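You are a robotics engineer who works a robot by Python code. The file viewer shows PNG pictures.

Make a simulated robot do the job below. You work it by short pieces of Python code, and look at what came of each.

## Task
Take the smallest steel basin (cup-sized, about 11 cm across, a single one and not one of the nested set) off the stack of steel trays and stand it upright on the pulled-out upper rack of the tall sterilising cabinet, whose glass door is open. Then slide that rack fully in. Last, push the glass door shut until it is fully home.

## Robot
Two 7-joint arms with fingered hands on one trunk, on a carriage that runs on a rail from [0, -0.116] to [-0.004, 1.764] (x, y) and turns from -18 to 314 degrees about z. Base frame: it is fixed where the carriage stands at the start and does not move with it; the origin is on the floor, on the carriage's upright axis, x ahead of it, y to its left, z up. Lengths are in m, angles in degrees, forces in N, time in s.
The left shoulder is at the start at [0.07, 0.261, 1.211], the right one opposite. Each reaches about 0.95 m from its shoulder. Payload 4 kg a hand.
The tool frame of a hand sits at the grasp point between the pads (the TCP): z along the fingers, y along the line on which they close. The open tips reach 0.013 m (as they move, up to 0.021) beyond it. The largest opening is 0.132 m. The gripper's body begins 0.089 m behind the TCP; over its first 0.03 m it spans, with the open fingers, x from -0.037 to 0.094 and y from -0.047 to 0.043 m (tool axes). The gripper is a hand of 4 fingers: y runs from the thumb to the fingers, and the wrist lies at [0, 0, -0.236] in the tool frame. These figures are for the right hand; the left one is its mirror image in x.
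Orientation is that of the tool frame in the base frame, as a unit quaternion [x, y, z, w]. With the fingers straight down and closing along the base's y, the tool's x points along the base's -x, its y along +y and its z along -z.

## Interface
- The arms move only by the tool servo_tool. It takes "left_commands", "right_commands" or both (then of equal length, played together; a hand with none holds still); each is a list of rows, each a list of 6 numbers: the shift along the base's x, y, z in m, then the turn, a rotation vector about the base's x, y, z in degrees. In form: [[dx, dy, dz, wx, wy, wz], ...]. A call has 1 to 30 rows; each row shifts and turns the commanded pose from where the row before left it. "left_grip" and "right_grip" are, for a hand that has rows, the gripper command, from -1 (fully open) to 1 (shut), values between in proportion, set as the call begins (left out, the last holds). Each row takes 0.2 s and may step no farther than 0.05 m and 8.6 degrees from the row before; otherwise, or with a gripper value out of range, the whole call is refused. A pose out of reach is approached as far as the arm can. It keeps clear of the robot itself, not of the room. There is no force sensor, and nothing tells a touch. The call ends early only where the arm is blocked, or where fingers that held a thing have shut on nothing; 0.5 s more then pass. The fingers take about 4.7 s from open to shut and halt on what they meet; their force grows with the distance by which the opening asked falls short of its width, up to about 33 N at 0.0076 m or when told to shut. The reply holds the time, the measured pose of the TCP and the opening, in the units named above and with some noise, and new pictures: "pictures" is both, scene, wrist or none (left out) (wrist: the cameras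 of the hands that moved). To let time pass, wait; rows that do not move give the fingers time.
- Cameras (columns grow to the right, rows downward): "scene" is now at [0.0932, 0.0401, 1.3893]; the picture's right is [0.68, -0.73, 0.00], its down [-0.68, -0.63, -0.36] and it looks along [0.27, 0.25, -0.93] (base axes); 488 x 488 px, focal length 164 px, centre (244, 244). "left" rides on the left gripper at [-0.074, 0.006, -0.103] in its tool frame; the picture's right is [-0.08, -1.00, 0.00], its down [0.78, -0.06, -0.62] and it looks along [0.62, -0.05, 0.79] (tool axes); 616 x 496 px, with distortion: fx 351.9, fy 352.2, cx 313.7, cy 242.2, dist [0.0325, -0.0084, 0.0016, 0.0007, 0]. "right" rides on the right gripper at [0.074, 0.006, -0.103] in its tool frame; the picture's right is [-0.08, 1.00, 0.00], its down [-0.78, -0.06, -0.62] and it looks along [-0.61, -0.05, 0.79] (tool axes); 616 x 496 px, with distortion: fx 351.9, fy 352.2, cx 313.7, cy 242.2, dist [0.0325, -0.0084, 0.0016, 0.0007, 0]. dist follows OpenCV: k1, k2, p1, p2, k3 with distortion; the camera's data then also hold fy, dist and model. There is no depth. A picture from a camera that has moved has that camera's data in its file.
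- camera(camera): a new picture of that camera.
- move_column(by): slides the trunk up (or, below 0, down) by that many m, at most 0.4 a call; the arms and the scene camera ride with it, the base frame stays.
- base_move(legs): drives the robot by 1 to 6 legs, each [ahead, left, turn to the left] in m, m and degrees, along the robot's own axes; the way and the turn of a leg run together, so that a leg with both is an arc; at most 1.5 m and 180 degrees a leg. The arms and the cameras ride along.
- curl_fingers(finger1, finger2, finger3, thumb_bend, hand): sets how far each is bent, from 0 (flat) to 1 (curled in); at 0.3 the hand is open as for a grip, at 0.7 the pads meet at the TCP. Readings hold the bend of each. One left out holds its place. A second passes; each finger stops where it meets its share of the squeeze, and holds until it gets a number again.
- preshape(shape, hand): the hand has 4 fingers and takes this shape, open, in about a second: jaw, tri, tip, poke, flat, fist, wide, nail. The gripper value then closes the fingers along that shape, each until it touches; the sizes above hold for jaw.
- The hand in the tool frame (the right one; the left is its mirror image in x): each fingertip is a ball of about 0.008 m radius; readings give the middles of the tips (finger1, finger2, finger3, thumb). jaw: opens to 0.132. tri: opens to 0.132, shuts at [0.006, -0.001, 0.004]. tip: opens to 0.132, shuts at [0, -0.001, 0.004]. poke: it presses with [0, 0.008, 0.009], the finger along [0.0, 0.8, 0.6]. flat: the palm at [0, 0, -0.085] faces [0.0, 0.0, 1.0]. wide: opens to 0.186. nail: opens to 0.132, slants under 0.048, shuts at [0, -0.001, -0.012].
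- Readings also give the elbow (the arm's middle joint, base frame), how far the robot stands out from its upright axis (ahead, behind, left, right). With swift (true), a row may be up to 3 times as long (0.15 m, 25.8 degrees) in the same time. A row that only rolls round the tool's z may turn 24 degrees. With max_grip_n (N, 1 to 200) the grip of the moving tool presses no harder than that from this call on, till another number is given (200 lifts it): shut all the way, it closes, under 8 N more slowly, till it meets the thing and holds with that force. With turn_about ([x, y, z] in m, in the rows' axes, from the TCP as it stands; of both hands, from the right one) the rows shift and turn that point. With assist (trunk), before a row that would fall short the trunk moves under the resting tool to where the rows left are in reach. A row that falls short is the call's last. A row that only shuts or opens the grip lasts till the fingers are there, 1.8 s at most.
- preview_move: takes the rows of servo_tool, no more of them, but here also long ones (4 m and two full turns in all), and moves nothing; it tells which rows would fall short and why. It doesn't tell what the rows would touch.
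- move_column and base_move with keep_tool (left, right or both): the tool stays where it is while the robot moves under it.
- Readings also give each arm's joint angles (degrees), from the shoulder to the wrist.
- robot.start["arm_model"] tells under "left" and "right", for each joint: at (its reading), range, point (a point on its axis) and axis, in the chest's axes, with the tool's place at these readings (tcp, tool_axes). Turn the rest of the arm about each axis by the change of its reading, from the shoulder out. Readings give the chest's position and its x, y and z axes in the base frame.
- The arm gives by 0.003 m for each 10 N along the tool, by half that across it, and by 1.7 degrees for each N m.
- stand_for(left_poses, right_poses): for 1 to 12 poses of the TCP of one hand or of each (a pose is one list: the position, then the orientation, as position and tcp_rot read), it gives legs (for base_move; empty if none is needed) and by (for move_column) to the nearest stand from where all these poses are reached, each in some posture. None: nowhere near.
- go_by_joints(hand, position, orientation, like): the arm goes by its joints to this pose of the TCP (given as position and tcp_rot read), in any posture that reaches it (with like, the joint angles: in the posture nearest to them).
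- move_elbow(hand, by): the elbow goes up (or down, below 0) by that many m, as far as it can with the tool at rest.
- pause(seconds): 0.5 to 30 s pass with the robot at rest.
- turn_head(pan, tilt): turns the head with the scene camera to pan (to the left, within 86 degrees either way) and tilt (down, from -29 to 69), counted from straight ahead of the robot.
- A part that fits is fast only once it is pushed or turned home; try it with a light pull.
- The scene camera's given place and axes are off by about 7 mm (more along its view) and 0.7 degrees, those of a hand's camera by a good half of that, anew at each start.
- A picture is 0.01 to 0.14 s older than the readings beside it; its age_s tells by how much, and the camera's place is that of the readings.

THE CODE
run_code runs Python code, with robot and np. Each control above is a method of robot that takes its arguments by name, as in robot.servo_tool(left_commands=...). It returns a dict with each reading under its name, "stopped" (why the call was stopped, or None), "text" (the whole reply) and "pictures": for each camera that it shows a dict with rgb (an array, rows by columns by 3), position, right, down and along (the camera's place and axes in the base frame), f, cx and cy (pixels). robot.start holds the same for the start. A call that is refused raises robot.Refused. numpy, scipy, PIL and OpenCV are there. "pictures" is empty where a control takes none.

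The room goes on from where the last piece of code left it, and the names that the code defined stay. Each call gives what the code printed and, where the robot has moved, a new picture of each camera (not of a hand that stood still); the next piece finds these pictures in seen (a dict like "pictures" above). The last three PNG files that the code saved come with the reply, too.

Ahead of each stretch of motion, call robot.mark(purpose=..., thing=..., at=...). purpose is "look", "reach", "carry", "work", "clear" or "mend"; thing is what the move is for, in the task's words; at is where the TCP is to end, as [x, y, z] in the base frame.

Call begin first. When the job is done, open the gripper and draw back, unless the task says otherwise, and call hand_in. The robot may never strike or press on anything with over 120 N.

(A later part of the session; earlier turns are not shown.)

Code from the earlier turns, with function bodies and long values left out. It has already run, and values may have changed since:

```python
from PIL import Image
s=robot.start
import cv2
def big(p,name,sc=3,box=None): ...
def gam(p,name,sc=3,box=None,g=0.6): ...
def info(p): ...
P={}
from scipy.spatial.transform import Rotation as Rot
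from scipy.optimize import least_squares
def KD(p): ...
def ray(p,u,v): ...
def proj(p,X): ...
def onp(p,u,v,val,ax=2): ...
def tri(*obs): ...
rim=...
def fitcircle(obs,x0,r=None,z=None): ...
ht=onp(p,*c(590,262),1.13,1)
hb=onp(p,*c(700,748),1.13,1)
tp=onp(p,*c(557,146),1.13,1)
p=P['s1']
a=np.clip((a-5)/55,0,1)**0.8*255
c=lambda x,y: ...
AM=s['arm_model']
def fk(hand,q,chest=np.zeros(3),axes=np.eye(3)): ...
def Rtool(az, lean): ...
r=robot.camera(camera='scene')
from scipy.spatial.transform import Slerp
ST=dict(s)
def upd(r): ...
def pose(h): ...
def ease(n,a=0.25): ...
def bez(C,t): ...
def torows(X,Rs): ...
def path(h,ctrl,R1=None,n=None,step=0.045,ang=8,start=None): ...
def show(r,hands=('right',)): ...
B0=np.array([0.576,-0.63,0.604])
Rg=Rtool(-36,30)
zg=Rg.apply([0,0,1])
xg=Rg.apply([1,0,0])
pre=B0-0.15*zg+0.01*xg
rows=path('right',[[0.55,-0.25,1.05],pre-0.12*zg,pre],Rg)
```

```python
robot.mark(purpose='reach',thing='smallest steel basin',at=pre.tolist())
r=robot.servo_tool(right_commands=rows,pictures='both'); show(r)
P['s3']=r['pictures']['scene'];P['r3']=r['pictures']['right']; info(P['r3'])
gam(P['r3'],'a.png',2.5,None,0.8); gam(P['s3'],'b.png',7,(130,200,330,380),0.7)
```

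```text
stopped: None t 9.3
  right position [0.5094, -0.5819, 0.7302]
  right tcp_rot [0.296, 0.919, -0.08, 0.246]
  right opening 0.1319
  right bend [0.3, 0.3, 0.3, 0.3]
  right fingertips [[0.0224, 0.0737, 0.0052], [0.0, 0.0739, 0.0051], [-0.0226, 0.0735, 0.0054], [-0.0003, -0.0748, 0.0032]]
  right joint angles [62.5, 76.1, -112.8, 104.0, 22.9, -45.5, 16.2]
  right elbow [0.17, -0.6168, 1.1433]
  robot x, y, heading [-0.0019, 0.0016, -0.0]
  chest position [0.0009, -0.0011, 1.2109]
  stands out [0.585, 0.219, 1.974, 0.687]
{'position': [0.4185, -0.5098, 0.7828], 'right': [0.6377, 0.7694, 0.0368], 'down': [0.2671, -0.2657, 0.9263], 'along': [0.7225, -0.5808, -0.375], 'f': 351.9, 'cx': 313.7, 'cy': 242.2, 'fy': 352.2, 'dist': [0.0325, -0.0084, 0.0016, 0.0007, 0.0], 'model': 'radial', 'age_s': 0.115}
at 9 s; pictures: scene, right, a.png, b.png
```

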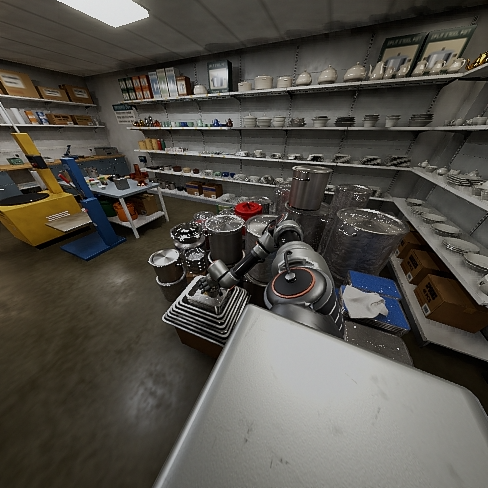

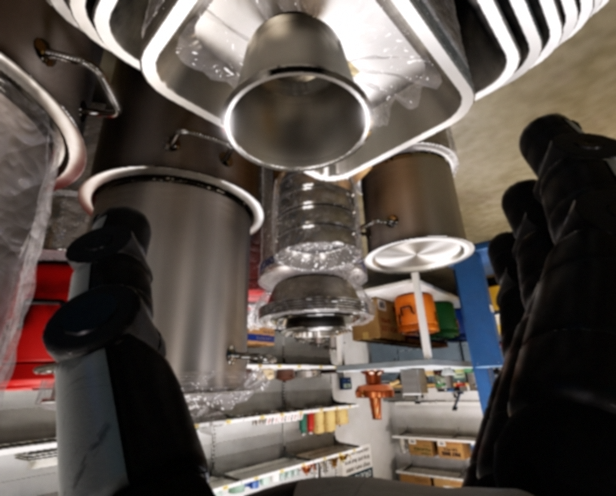

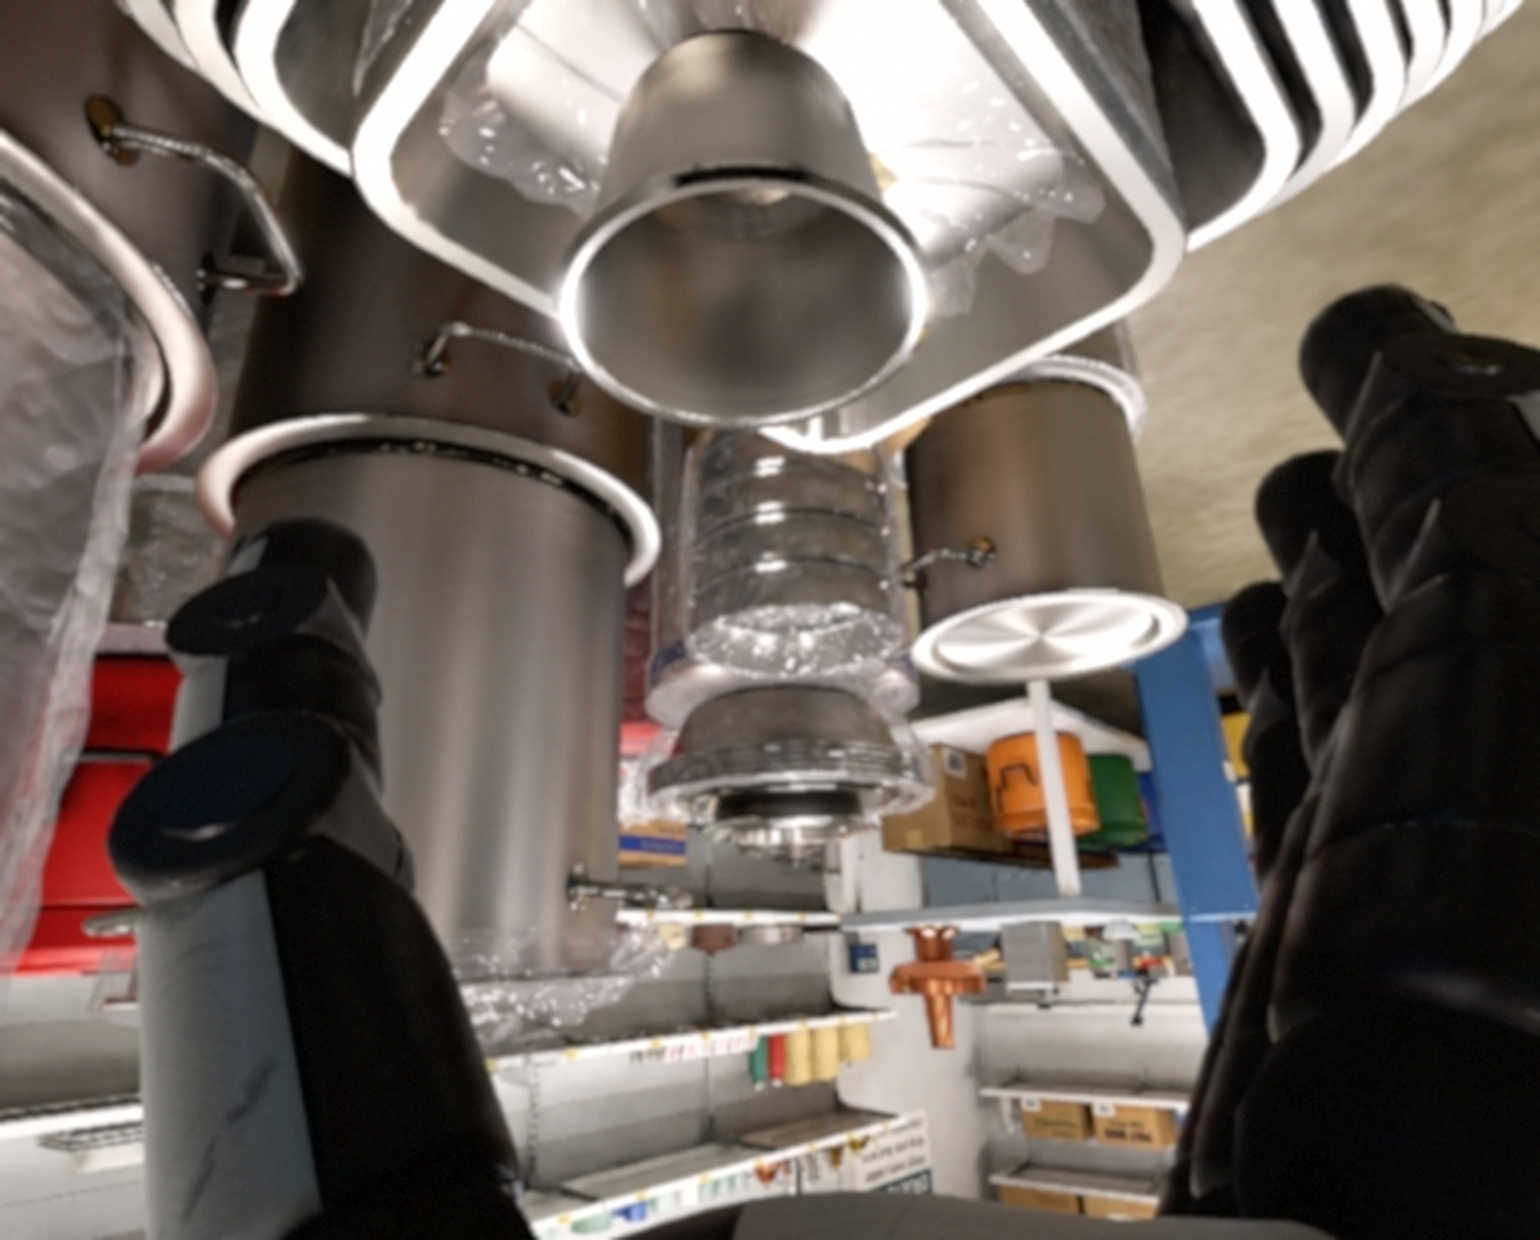

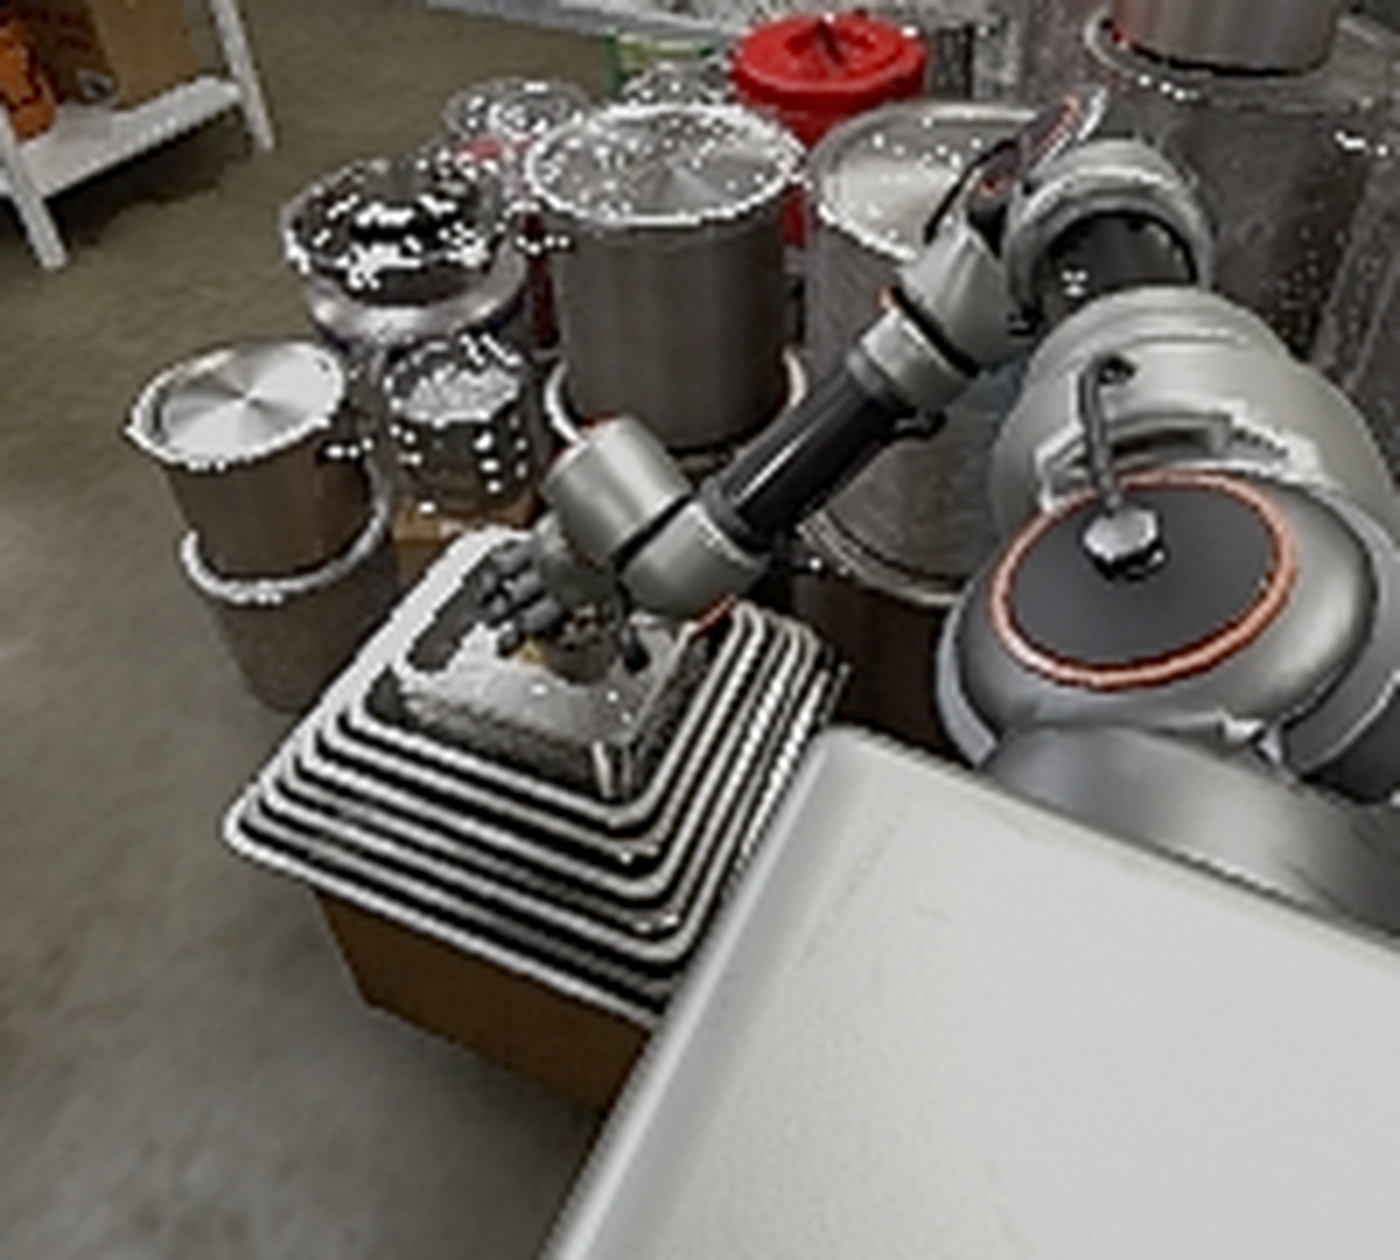

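```python
c=lambda x,y:(x/2.5-0.5,y/2.5-0.5)
rim3=[c(*q) for q in [(566,310),(580,262),(620,220),(680,193),(745,185),(810,193),(870,220),(910,265),(919,305),(903,350),(860,390),(800,414),(740,420),(670,410),(610,382),(577,345)]]
print('r fixed .053',fitcircle([(P['r3'],rim3)],[0.576,-0.63,0.6,0.053],r=0.053))
print('r fixed .055',fitcircle([(P['r3'],rim3)],[0.576,-0.63,0.6,0.055],r=0.055))
print('both',fitcircle([(P['r3'],rim3),(P['s0'],rim)],[0.576,-0.63,0.6,0.055]))
c3=lambda x,y:(130+x/7-0.5,200+y/7-0.5); c0=lambda x,y:(340+x/8-0.5,220+y/8-0.5)
print('pot centre',tri((P['r3'],*c(1046,636)),(P['s3'],*c3(250,402)),(P['s0'],*c0(1175,342)),(P['r0'],30.5,302)))
print('tray corner',tri((P['r3'],*c(1172,250)),(P['s0'],*c0(565,602)),(P['s3'],*c3(405,672))))
print('tray corner',tri((P['r3'],*c(370,170)),(P['s0'],*c0(795,1148))))
gam(P['r3'],'a.png',7,(200,0,400,190),1.0)
```

```text
r fixed .053 (array([ 0.5844, -0.655 ,  0.5991,  0.053 ]), array([ 1.1, -0.4, -0.7, -0.6, -0.6, -0.1,  0.4,  0.7,  0.7, -0.1, -0.6,
       -0.8, -1.1, -0.6,  0.5,  0.9]))
r fixed .055 (array([ 0.5907, -0.6604,  0.5922,  0.055 ]), array([ 1.1, -0.4, -0.7, -0.6, -0.6, -0.1,  0.4,  0.7,  0.7, -0.1, -0.6,
       -0.8, -1.1, -0.6,  0.5,  0.9]))
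both (array([ 0.6035, -0.6713,  0.5774,  0.059 ]), array([ 1.6, -0.3, -1. , -1.2, -1.3, -0.9, -0.3,  0.2,  0.6,  0.2, -0.1,
       -0.2, -0.4,  0.1,  1.3,  1.7,  5.2,  4.2,  1. , -2.3, -4.8, -6.4,
       -1.8,  0.6,  2.1,  3.4]))
pot centre (array([ 1.2132, -0.8189,  0.4924]), [[1.5, -1.2], [0.1, 0.1], [4.4, 0.2], [2.4, -2.5]])
tray corner (array([ 0.7278, -0.5551,  0.5185]), [[1.1, -10.2], [4.1, 0.0], [-0.2, 0.9]])
tray corner (array([ 0.4903, -0.7079,  0.5718]), [[0.8, -4.0], [1.0, 0.4]])
at 9 s; pictures: a.png
```

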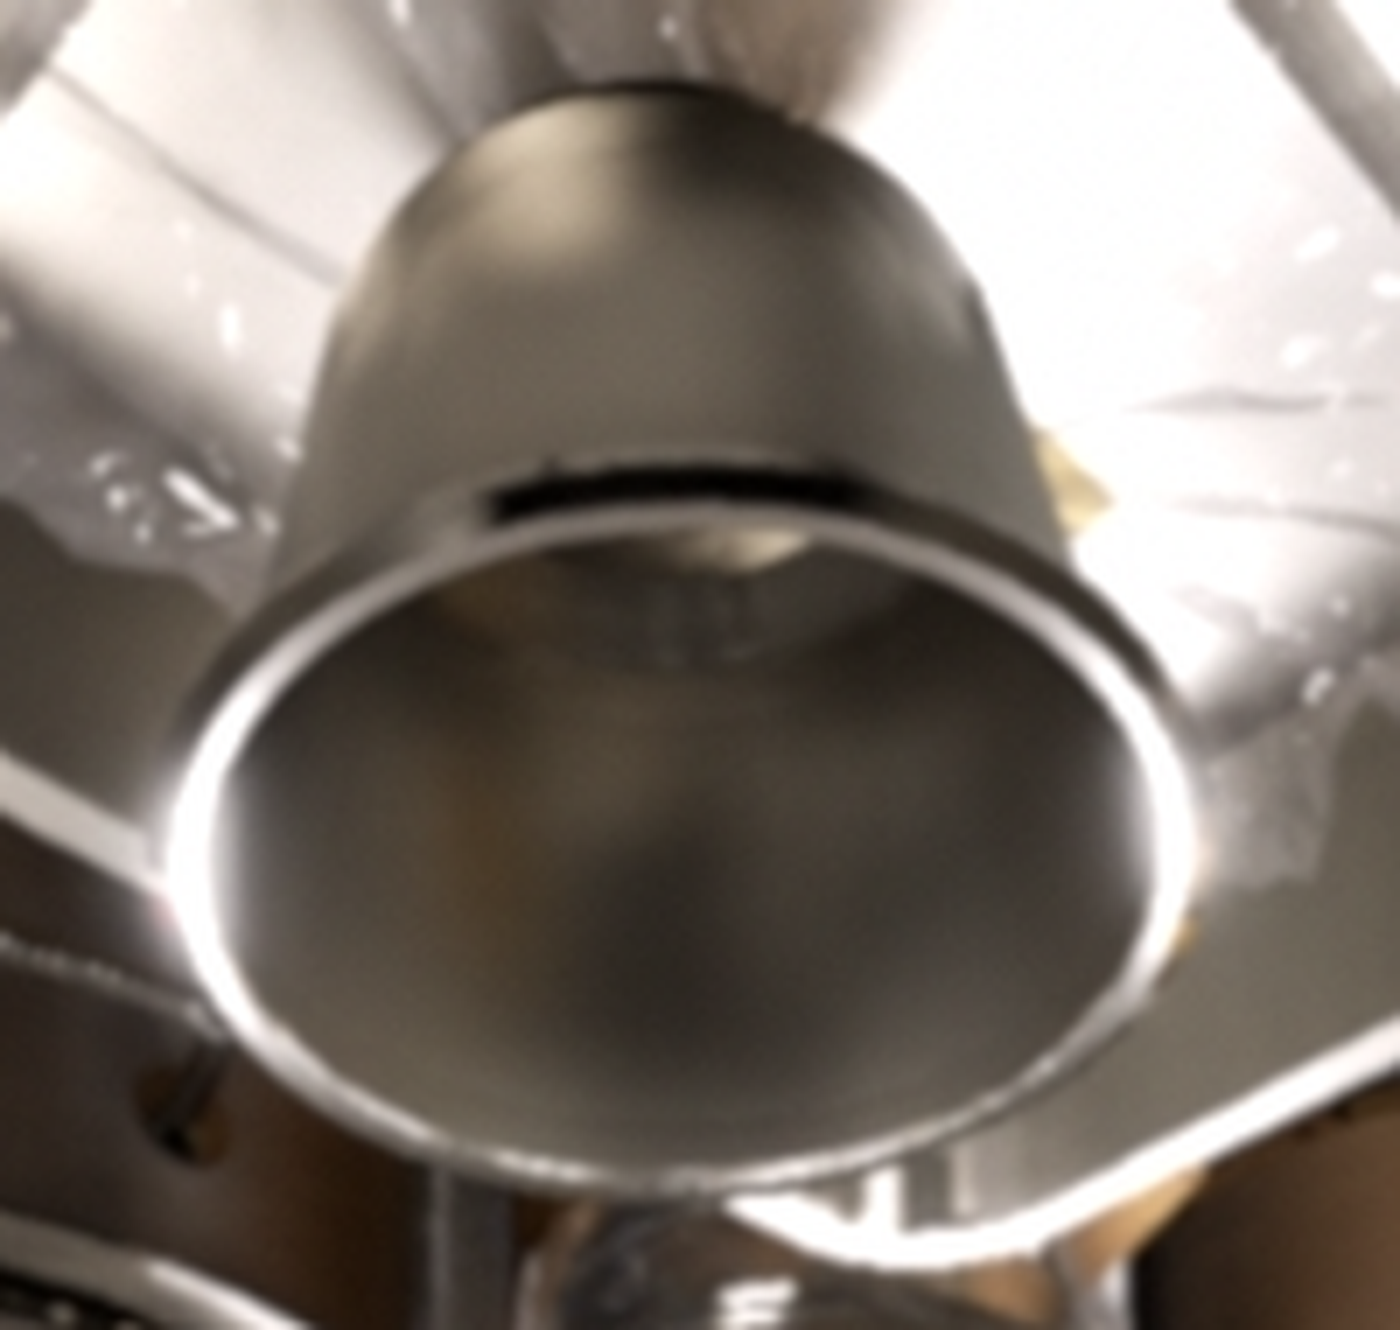

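```python
B1=np.array([0.583,-0.654,0.601]); tgt=B1-0.06*zg
robot.mark(purpose='reach',thing='smallest steel basin',at=tgt.tolist())
r=robot.servo_tool(right_commands=path('right',[tgt],Rg,step=0.028),pictures='wrist'); show(r)
P['r4']=robot.camera(camera='right')['pictures']['right']; info(P['r4']); info(r['pictures']['right'])
gam(P['r4'],'a.png',4,(140,0,480,320),0.9)
```

```text
stopped: None t 10.7
  right position [0.5609, -0.6344, 0.6528]
  right tcp_rot [0.3, 0.918, -0.082, 0.245]
  right opening 0.1319
  right bend [0.3, 0.3, 0.3, 0.3]
  right fingertips [[0.0224, 0.0737, 0.0052], [0.0, 0.0739, 0.0051], [-0.0226, 0.0735, 0.0054], [-0.0003, -0.0748, 0.0032]]
  right joint angles [57.6, 63.6, -114.4, 77.2, 27.2, -29.8, 15.6]
  right elbow [0.2253, -0.5804, 1.0976]
  robot x, y, heading [-0.0019, 0.0016, -0.0]
  chest position [-0.0001, -0.0001, 1.2119]
  stands out [0.635, 0.219, 1.974, 0.713]
{'position': [0.4686, -0.5633, 0.7047], 'right': [0.6435, 0.7645, 0.0373], 'down': [0.2631, -0.2667, 0.9271], 'along': [0.7187, -0.5868, -0.3728], 'f': 351.9, 'cx': 313.7, 'cy': 242.2, 'fy': 352.2, 'dist': [0.0325, -0.0084, 0.0016, 0.0007, 0.0], 'model': 'radial', 'age_s': 0.109}
{'position': [0.4686, -0.5633, 0.7047], 'right': [0.6435, 0.7645, 0.0373], 'down': [0.2631, -0.2667, 0.9271], 'along': [0.7187, -0.5868, -0.3728], 'f': 351.9, 'cx': 313.7, 'cy': 242.2, 'fy': 352.2, 'dist': [0.0325, -0.0084, 0.0016, 0.0007, 0.0], 'model': 'radial', 'age_s': 0.109}
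at 11 s; pictures: scene, right, a.png
```

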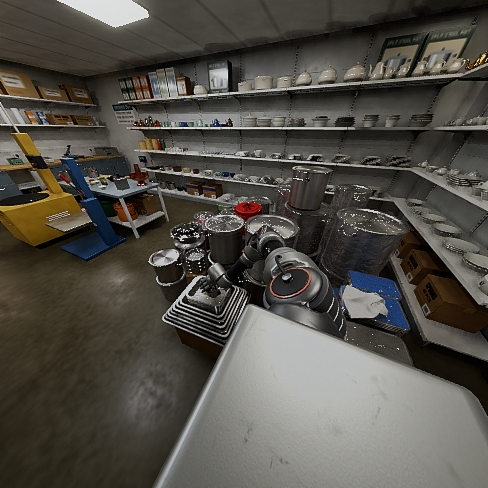

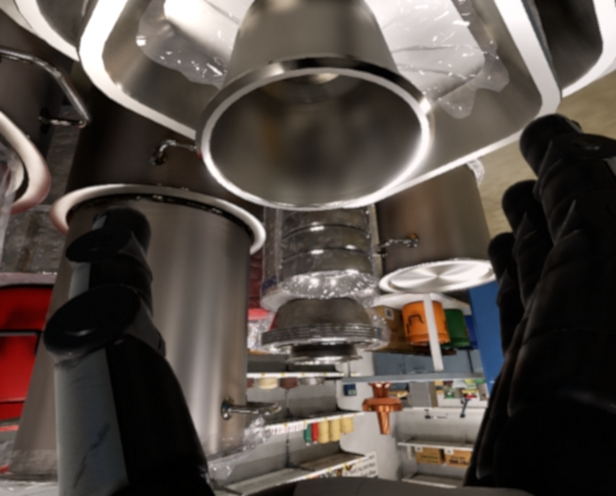

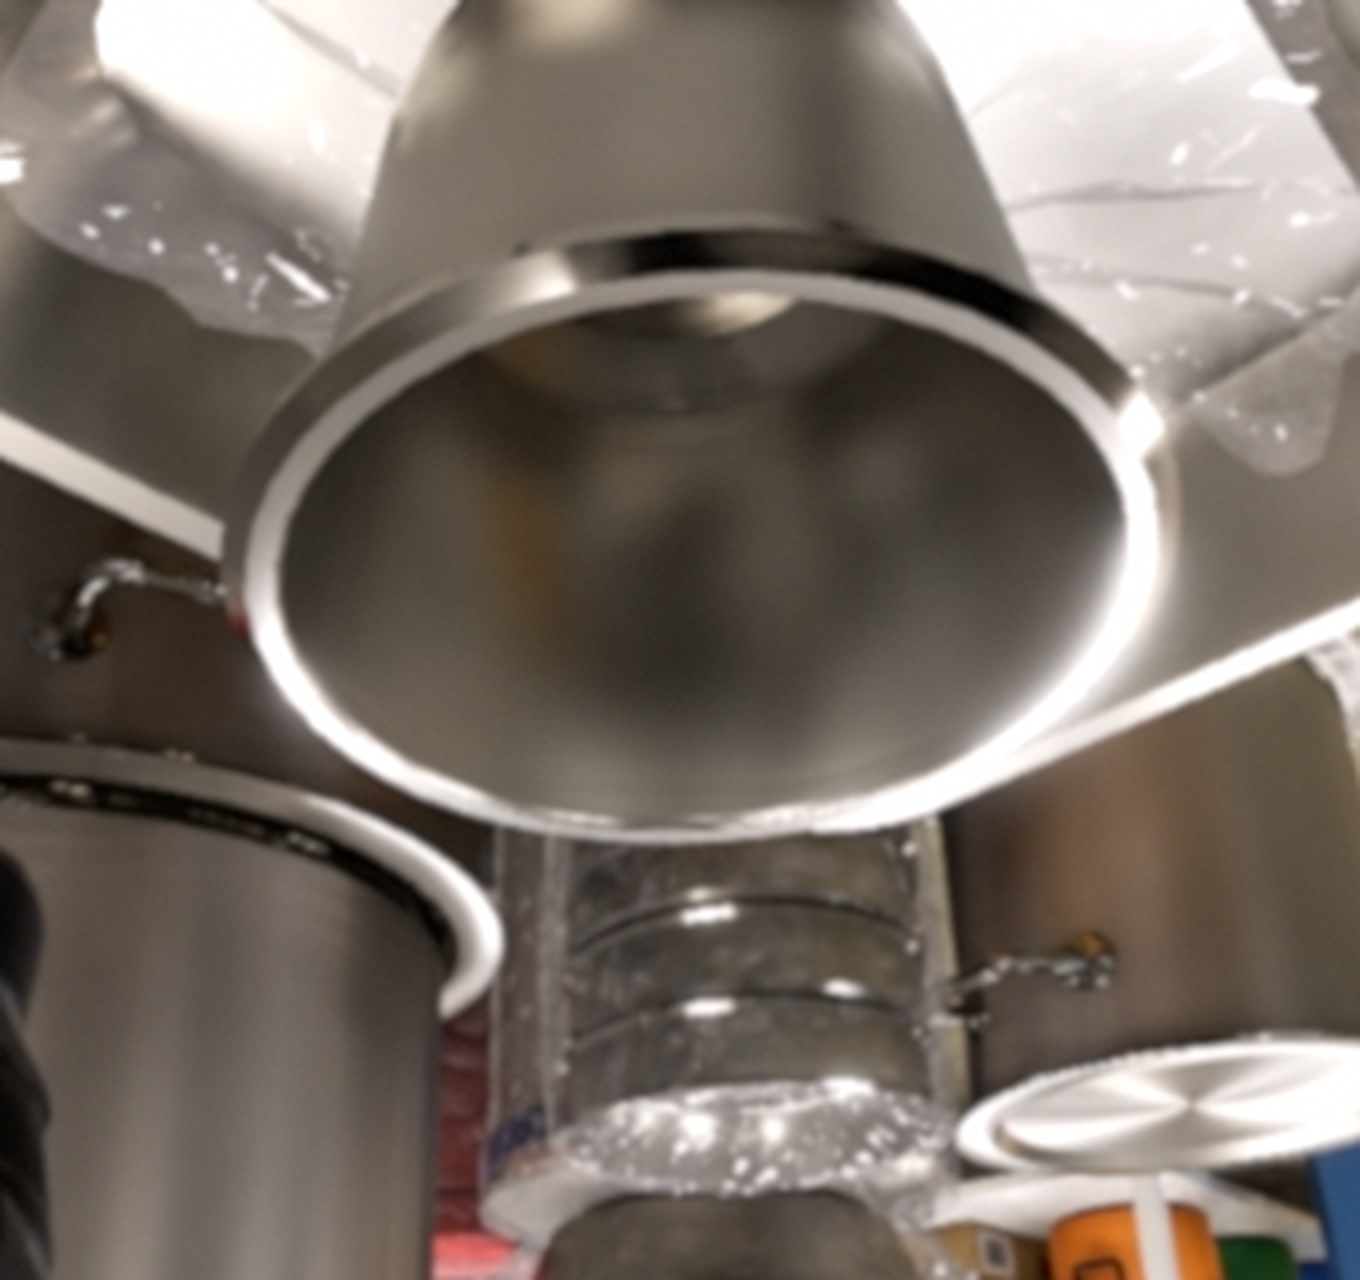

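```python
c=lambda x,y:(140+x/4-0.5,y/4-0.5)
rim4=[c(*q) for q in [(262,570),(283,480),(350,400),(450,338),(580,298),(720,283),(860,297),(980,335),(1080,400),(1143,540),(1115,635),(1040,725),(930,790),(800,822),(670,830),(520,815),(410,775),(320,712),(275,640)]]
c7=lambda x,y:(200+x/7-0.5,y/7-0.5)
rim3=[c7(*q) for q in [(190,860),(215,740),(300,645),(420,572),(570,525),(710,514),(860,530),(1000,587),(1120,690),(1175,820),(1150,960),(1050,1070),(900,1148),(700,1180),(540,1165),(380,1115),(250,1015)]]
x,res=fitcircle([(P['r3'],rim3),(P['r4'],rim4)],[0.583,-0.654,0.6,0.053]); print(x,res); BC=x[:3]; rr=x[3]
for k,q in(('r3',rim3),('r4',rim4)): print(k,fitcircle([(P[k],q)],x,r=rr))
print('outer radius',[np.linalg.norm((onp(P['r4'],*c(*q),BC[2]-0.004)-BC)[:2]) for q in [(222,560),(1180,510),(720,222)]])
o,d=ray(P['r3'],*c7(645,82))
for h in (0.06,0.07,0.08,0.09,0.1): 
    X=onp(P['r3'],*c7(645,82),BC[2]-h); X2=onp(P['r3'],*c7(680,570),BC[2]-h+.002); X3=onp(P['r4'],*c(680,338),BC[2]-h+.002); u=np.array([np.cos(np.radians(-41)),np.sin(np.radians(-41)),0]); print(h,(X-BC)@u,(X2-BC)@u,(X3-BC)@u)
p0,R0=pose('right'); print('rim centre in tool',R0.inv().apply(BC-p0))
tips=p0+R0.apply(np.array([[0.023,0.074,0.005],[0,0.074,0.005],[-0.023,0.074,0.005],[0,-0.076,0.004]]))
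im=cv2.resize((255*(P['r4']['rgb']/255.)**0.55).astype(np.uint8),None,fx=2.5,fy=2.5,interpolation=cv2.INTER_CUBIC)
for t in tips:
    v=t-P['r4']['position']; v/=np.linalg.norm(v); a=np.cross(v,[0,0,1]);a/=np.linalg.norm(a);b=np.cross(v,a); th=np.linspace(0,6.28,40)
    for q in proj(P['r4'],t+0.008*(np.outer(np.cos(th),a)+np.outer(np.sin(th),b))): cv2.circle(im,tuple(((q+.5)*2.5).astype(int).tolist()),1,(0,255,0),-1)
Image.fromarray(im).save('a.png')
```

```text
[ 0.5846 -0.6548  0.6     0.053 ] [ 0.5  1.   0.2  0.1  0.7  1.1  1.9  1.7  1.4  0.9  0.4 -0.6 -0.9 -1.3
 -1.4 -0.4  0.3 -0.8 -0.  -0.  -0.1 -0.8 -0.8 -1.1 -0.9 -0.3 -0.6 -0.8
  0.6  1.4  0.3 -0.3  0.5  0.6  0.8 -0.3]
r3 (array([ 0.584 , -0.6539,  0.6001,  0.053 ]), array([ 0.5,  0.6, -0.6, -0.9, -0.5, -0.2,  0.6,  0.4,  0.2,  0.2,  0.3,
       -0.4, -0.4, -0.8, -0.8,  0.3,  0.9]))
r4 (array([ 0.5848, -0.6551,  0.6001,  0.053 ]), array([-0.8,  0.2,  0.4,  0.5, -0.1, -0.1, -0.3, -0.1,  0.4, -0.3, -0.8,
        0.5,  1.2,  0. , -0.6,  0.2,  0.3,  0.5, -0.5]))
outer radius [np.float64(0.05764654589852578), np.float64(0.057462294057587314), np.float64(0.05558293955909264)]
0.06 -0.05105359464111459 0.007304946976576772 0.0094151172433129
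0.07 -0.044074403761554526 0.016765535346552198 0.01906544620258863
0.08 -0.03709521288199445 0.026226123716527792 0.02871577516186443
0.09 -0.030116022002434302 0.0356867120865033 0.03836610412114032
0.1 -0.023136831122874228 0.045147300456478814 0.04801643308041604
rim centre in tool [-0.0007 -0.0022  0.0613]
at 11 s; pictures: a.png
```

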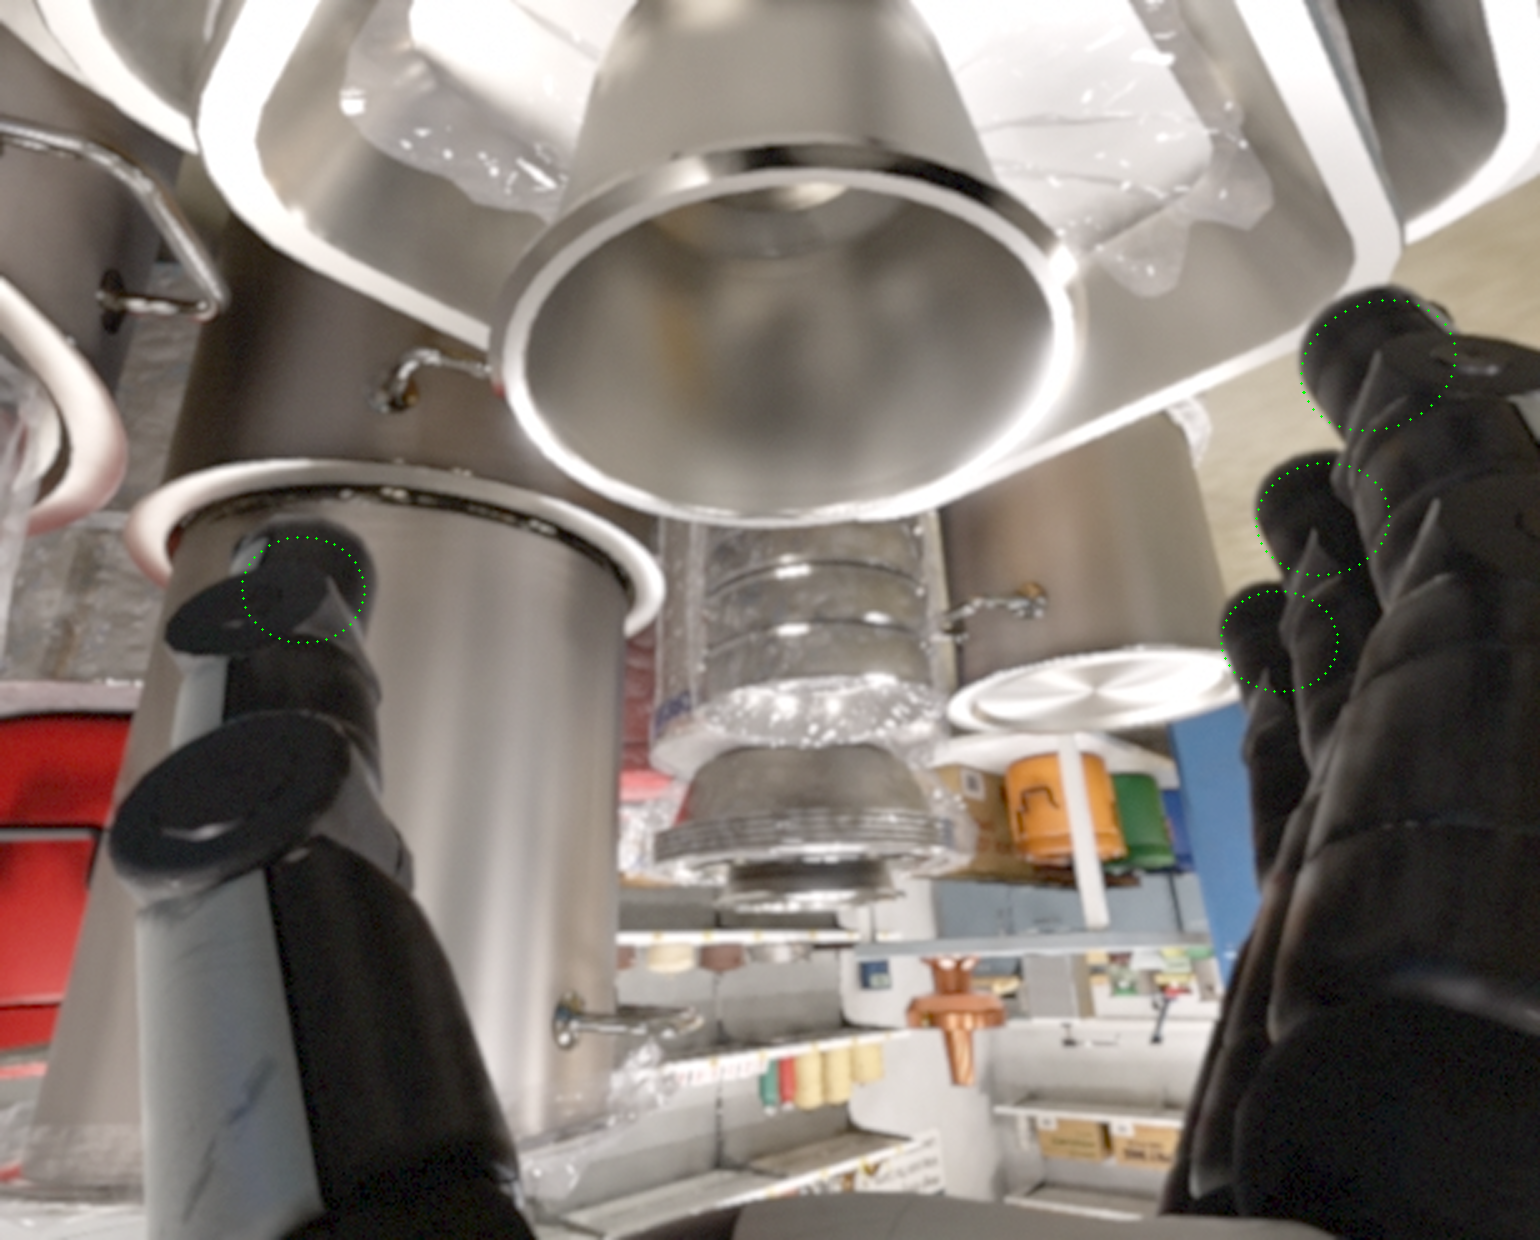

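```python
def totool(p,p0,R0):
    q=dict(p); q['position']=R0.inv().apply(p['position']-p0)
    for k in('right','down','along'): q[k]=R0.inv().apply(p[k])
    return q
pt=totool(P['r4'],p0,R0); c=lambda x,y:(x/2.5-0.5,y/2.5-0.5)
for q in[(245,610),(230,800)]: print('thumb joint',onp(pt,*c(*q),0.009,0))
for q in[(378,580),(383,700),(412,880),(470,1050),(535,1235)]: print('thumb inner',onp(pt,*c(*q),0.003,0))
for q in[(1222,625),(1245,745),(1255,850),(1225,1000),(1195,1120),(1165,1210)]: print('finger3 inner',onp(pt,*c(*q),-0.026,0))
for q in[(1255,505),(1285,600),(1295,680),(1320,740)]: print('finger2 inner',onp(pt,*c(*q),-0.003,0))
```

```text
thumb joint [ 0.009  -0.073  -0.0124]
thumb joint [ 0.009  -0.0586 -0.0446]
thumb inner [ 0.003  -0.0627  0.0011]
thumb inner [ 0.003  -0.0525 -0.0248]
thumb inner [ 0.003  -0.0399 -0.051 ]
thumb inner [ 0.003  -0.0292 -0.0678]
thumb inner [ 0.003  -0.0207 -0.0809]
finger3 inner [-0.026   0.0692  0.0131]
finger3 inner [-0.026   0.0621 -0.0138]
finger3 inner [-0.026   0.0561 -0.0317]
finger3 inner [-0.026   0.0446 -0.0513]
finger3 inner [-0.026   0.0368 -0.0636]
finger3 inner [-0.026   0.0311 -0.0713]
finger2 inner [-0.003   0.0695  0.0144]
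finger2 inner [-0.003   0.0638 -0.009 ]
finger2 inner [-0.003   0.0584 -0.0242]
finger2 inner [-0.003   0.0567 -0.0339]
at 11 s; pictures: none, as the robot has not moved
```

```python
G=BC-[0,0,0.004]+0.009*zg; print(G)
robot.mark(purpose='reach',thing='smallest steel basin',at=G.tolist())
r=robot.servo_tool(right_commands=path('right',[G-0.04*zg,G],Rg,step=0.016),pictures='wrist'); show(r); P['r5']=r['pictures']['right']
p0,R0=pose('right'); e=R0.inv().apply(G-p0); print('err',e)
if r['stopped'] is None and np.abs(e).max()<0.004:
    r=robot.servo_tool(right_commands=[[0]*6],right_grip=1,max_grip_n=15,pictures='wrist'); show(r); P['r6']=r['pictures']['right']
    gam(P['r6'],'b.png',2,None,0.7)
gam(P['r5'],'a.png',2,None,0.7)
```

```text
[ 0.5883 -0.6575  0.5882]
stopped: None t 12.2
  right position [0.5862, -0.6585, 0.5868]
  right tcp_rot [0.3, 0.918, -0.077, 0.248]
  right opening 0.1319
  right bend [0.3, 0.3, 0.3, 0.3]
  right fingertips [[0.0224, 0.0737, 0.0052], [0.0, 0.0739, 0.0051], [-0.0226, 0.0735, 0.0054], [-0.0003, -0.0748, 0.0032]]
  right joint angles [50.6, 50.9, -114.9, 52.6, 34.6, -16.9, 12.4]
  right elbow [0.2596, -0.5334, 1.0361]
  robot x, y, heading [-0.0019, 0.0016, -0.0]
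  chest position [0.0, -0.0001, 1.2119]
  stands out [0.662, 0.219, 1.974, 0.737]
err [-0.0016  0.0021 -0.0007]
stopped: None t 14.7
  right position [0.586, -0.6583, 0.5868]
  right tcp_rot [0.301, 0.918, -0.078, 0.248]
  right opening 0.0903
  right bend [0.44, 0.43, 0.44, 0.42]
  right fingertips [[0.0227, 0.051, 0.0052], [0.0002, 0.0527, 0.0056], [-0.0227, 0.0517, 0.0047], [-0.0002, -0.0565, 0.003]]
  right joint angles [50.6, 50.9, -114.9, 52.7, 34.5, -17.0, 12.5]
  right elbow [0.2596, -0.5334, 1.0361]
  robot x, y, heading [-0.0019, 0.0016, -0.0]
  chest position [-0.0001, -0.0001, 1.2119]
  stands out [0.647, 0.219, 1.974, 0.721]
at 15 s; pictures: scene, right, b.png, a.png
```

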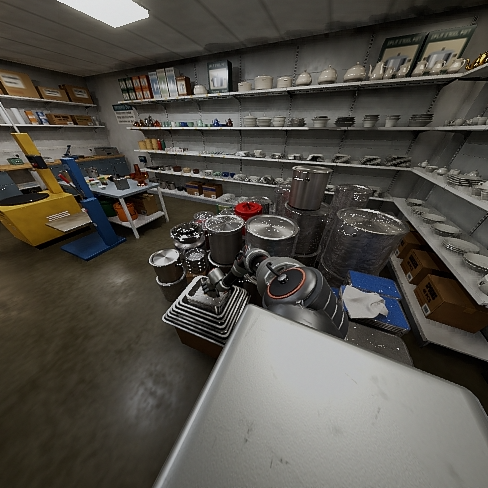

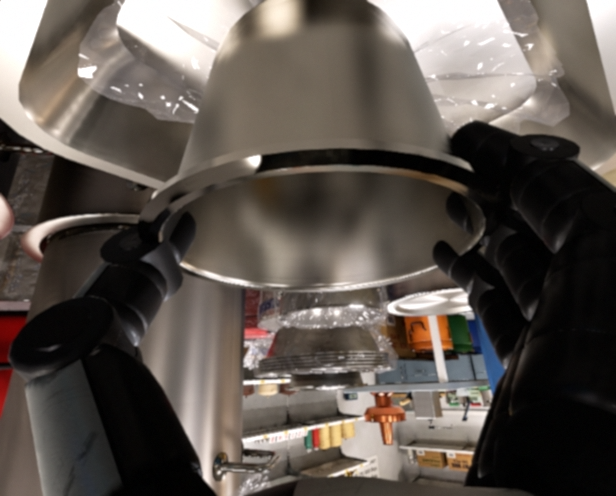

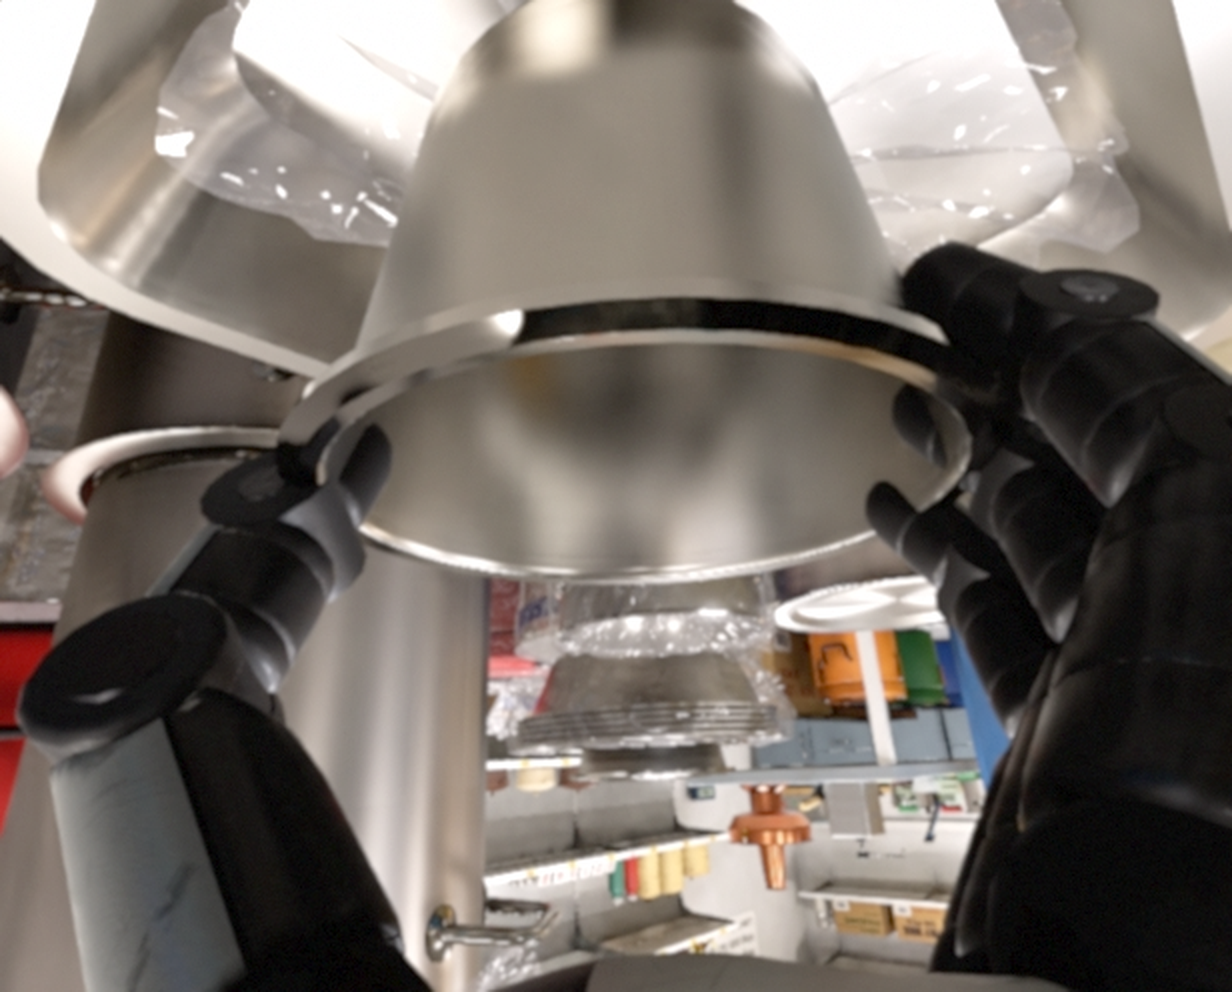

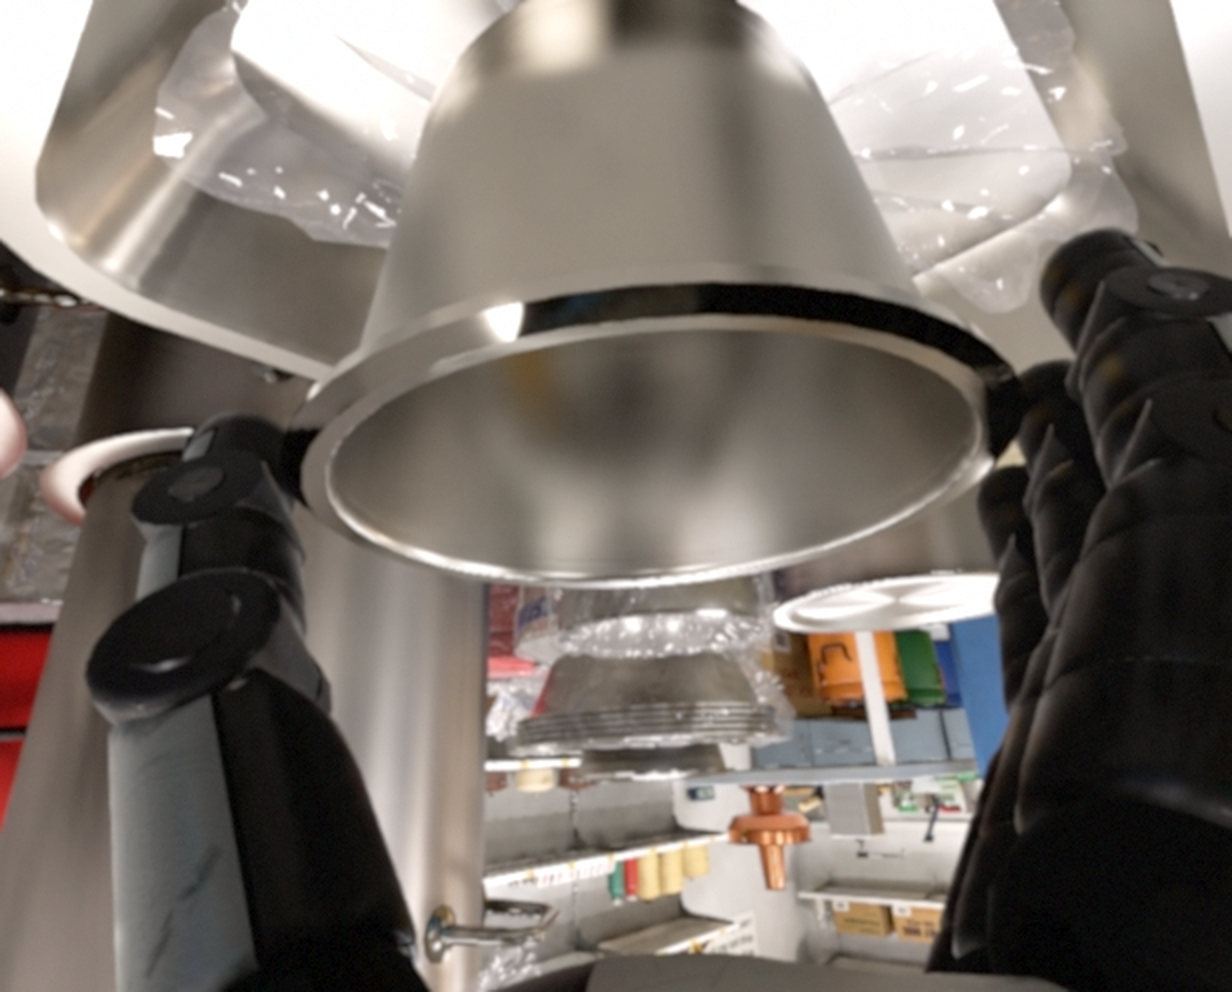

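```python
p0,R0=pose('right'); GP=(p0.copy(),R0); tgt=p0+[-0.005,0.005,0.08]
robot.mark(purpose='carry',thing='smallest steel basin',at=tgt.tolist())
r=robot.servo_tool(right_commands=path('right',[p0+[0,0,0.05],tgt],step=0.025),pictures='wrist'); show(r); P['r7']=r['pictures']['right']
gam(P['r7'],'a.png',2,None,0.7)
Rc=Rtool(0,30); carry=np.array([0.55,-0.24,1.13]); p0,R0=pose('right')
rows=path('right',[p0+[-0.01,0.02,0.25],carry],Rc); print(len(rows)); print(robot.preview_move(right_commands=rows)['text'])
```

```text
stopped: None t 16.1
  right position [0.5797, -0.6537, 0.666]
  right tcp_rot [0.301, 0.918, -0.078, 0.248]
  right opening 0.0897
  right bend [0.44, 0.43, 0.43, 0.42]
  right fingertips [[0.0227, 0.051, 0.0052], [0.0002, 0.0527, 0.0056], [-0.0227, 0.0517, 0.0047], [-0.0004, -0.0579, 0.0031]]
  right joint angles [62.3, 62.7, -118.0, 74.1, 33.6, -27.3, 10.7]
  right elbow [0.2354, -0.5808, 1.1078]
  robot x, y, heading [-0.0019, 0.0016, -0.0]
  chest position [0.001, -0.0002, 1.2104]
  stands out [0.642, 0.219, 1.974, 0.716]
18
every row is in reach
right fingertips at the last pose, as now bent (base frame): [[0.534, -0.189, 1.116], [0.554, -0.187, 1.127], [0.574, -0.188, 1.139], [0.553, -0.298, 1.129]]
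at 16 s; pictures: scene, right, a.png
```

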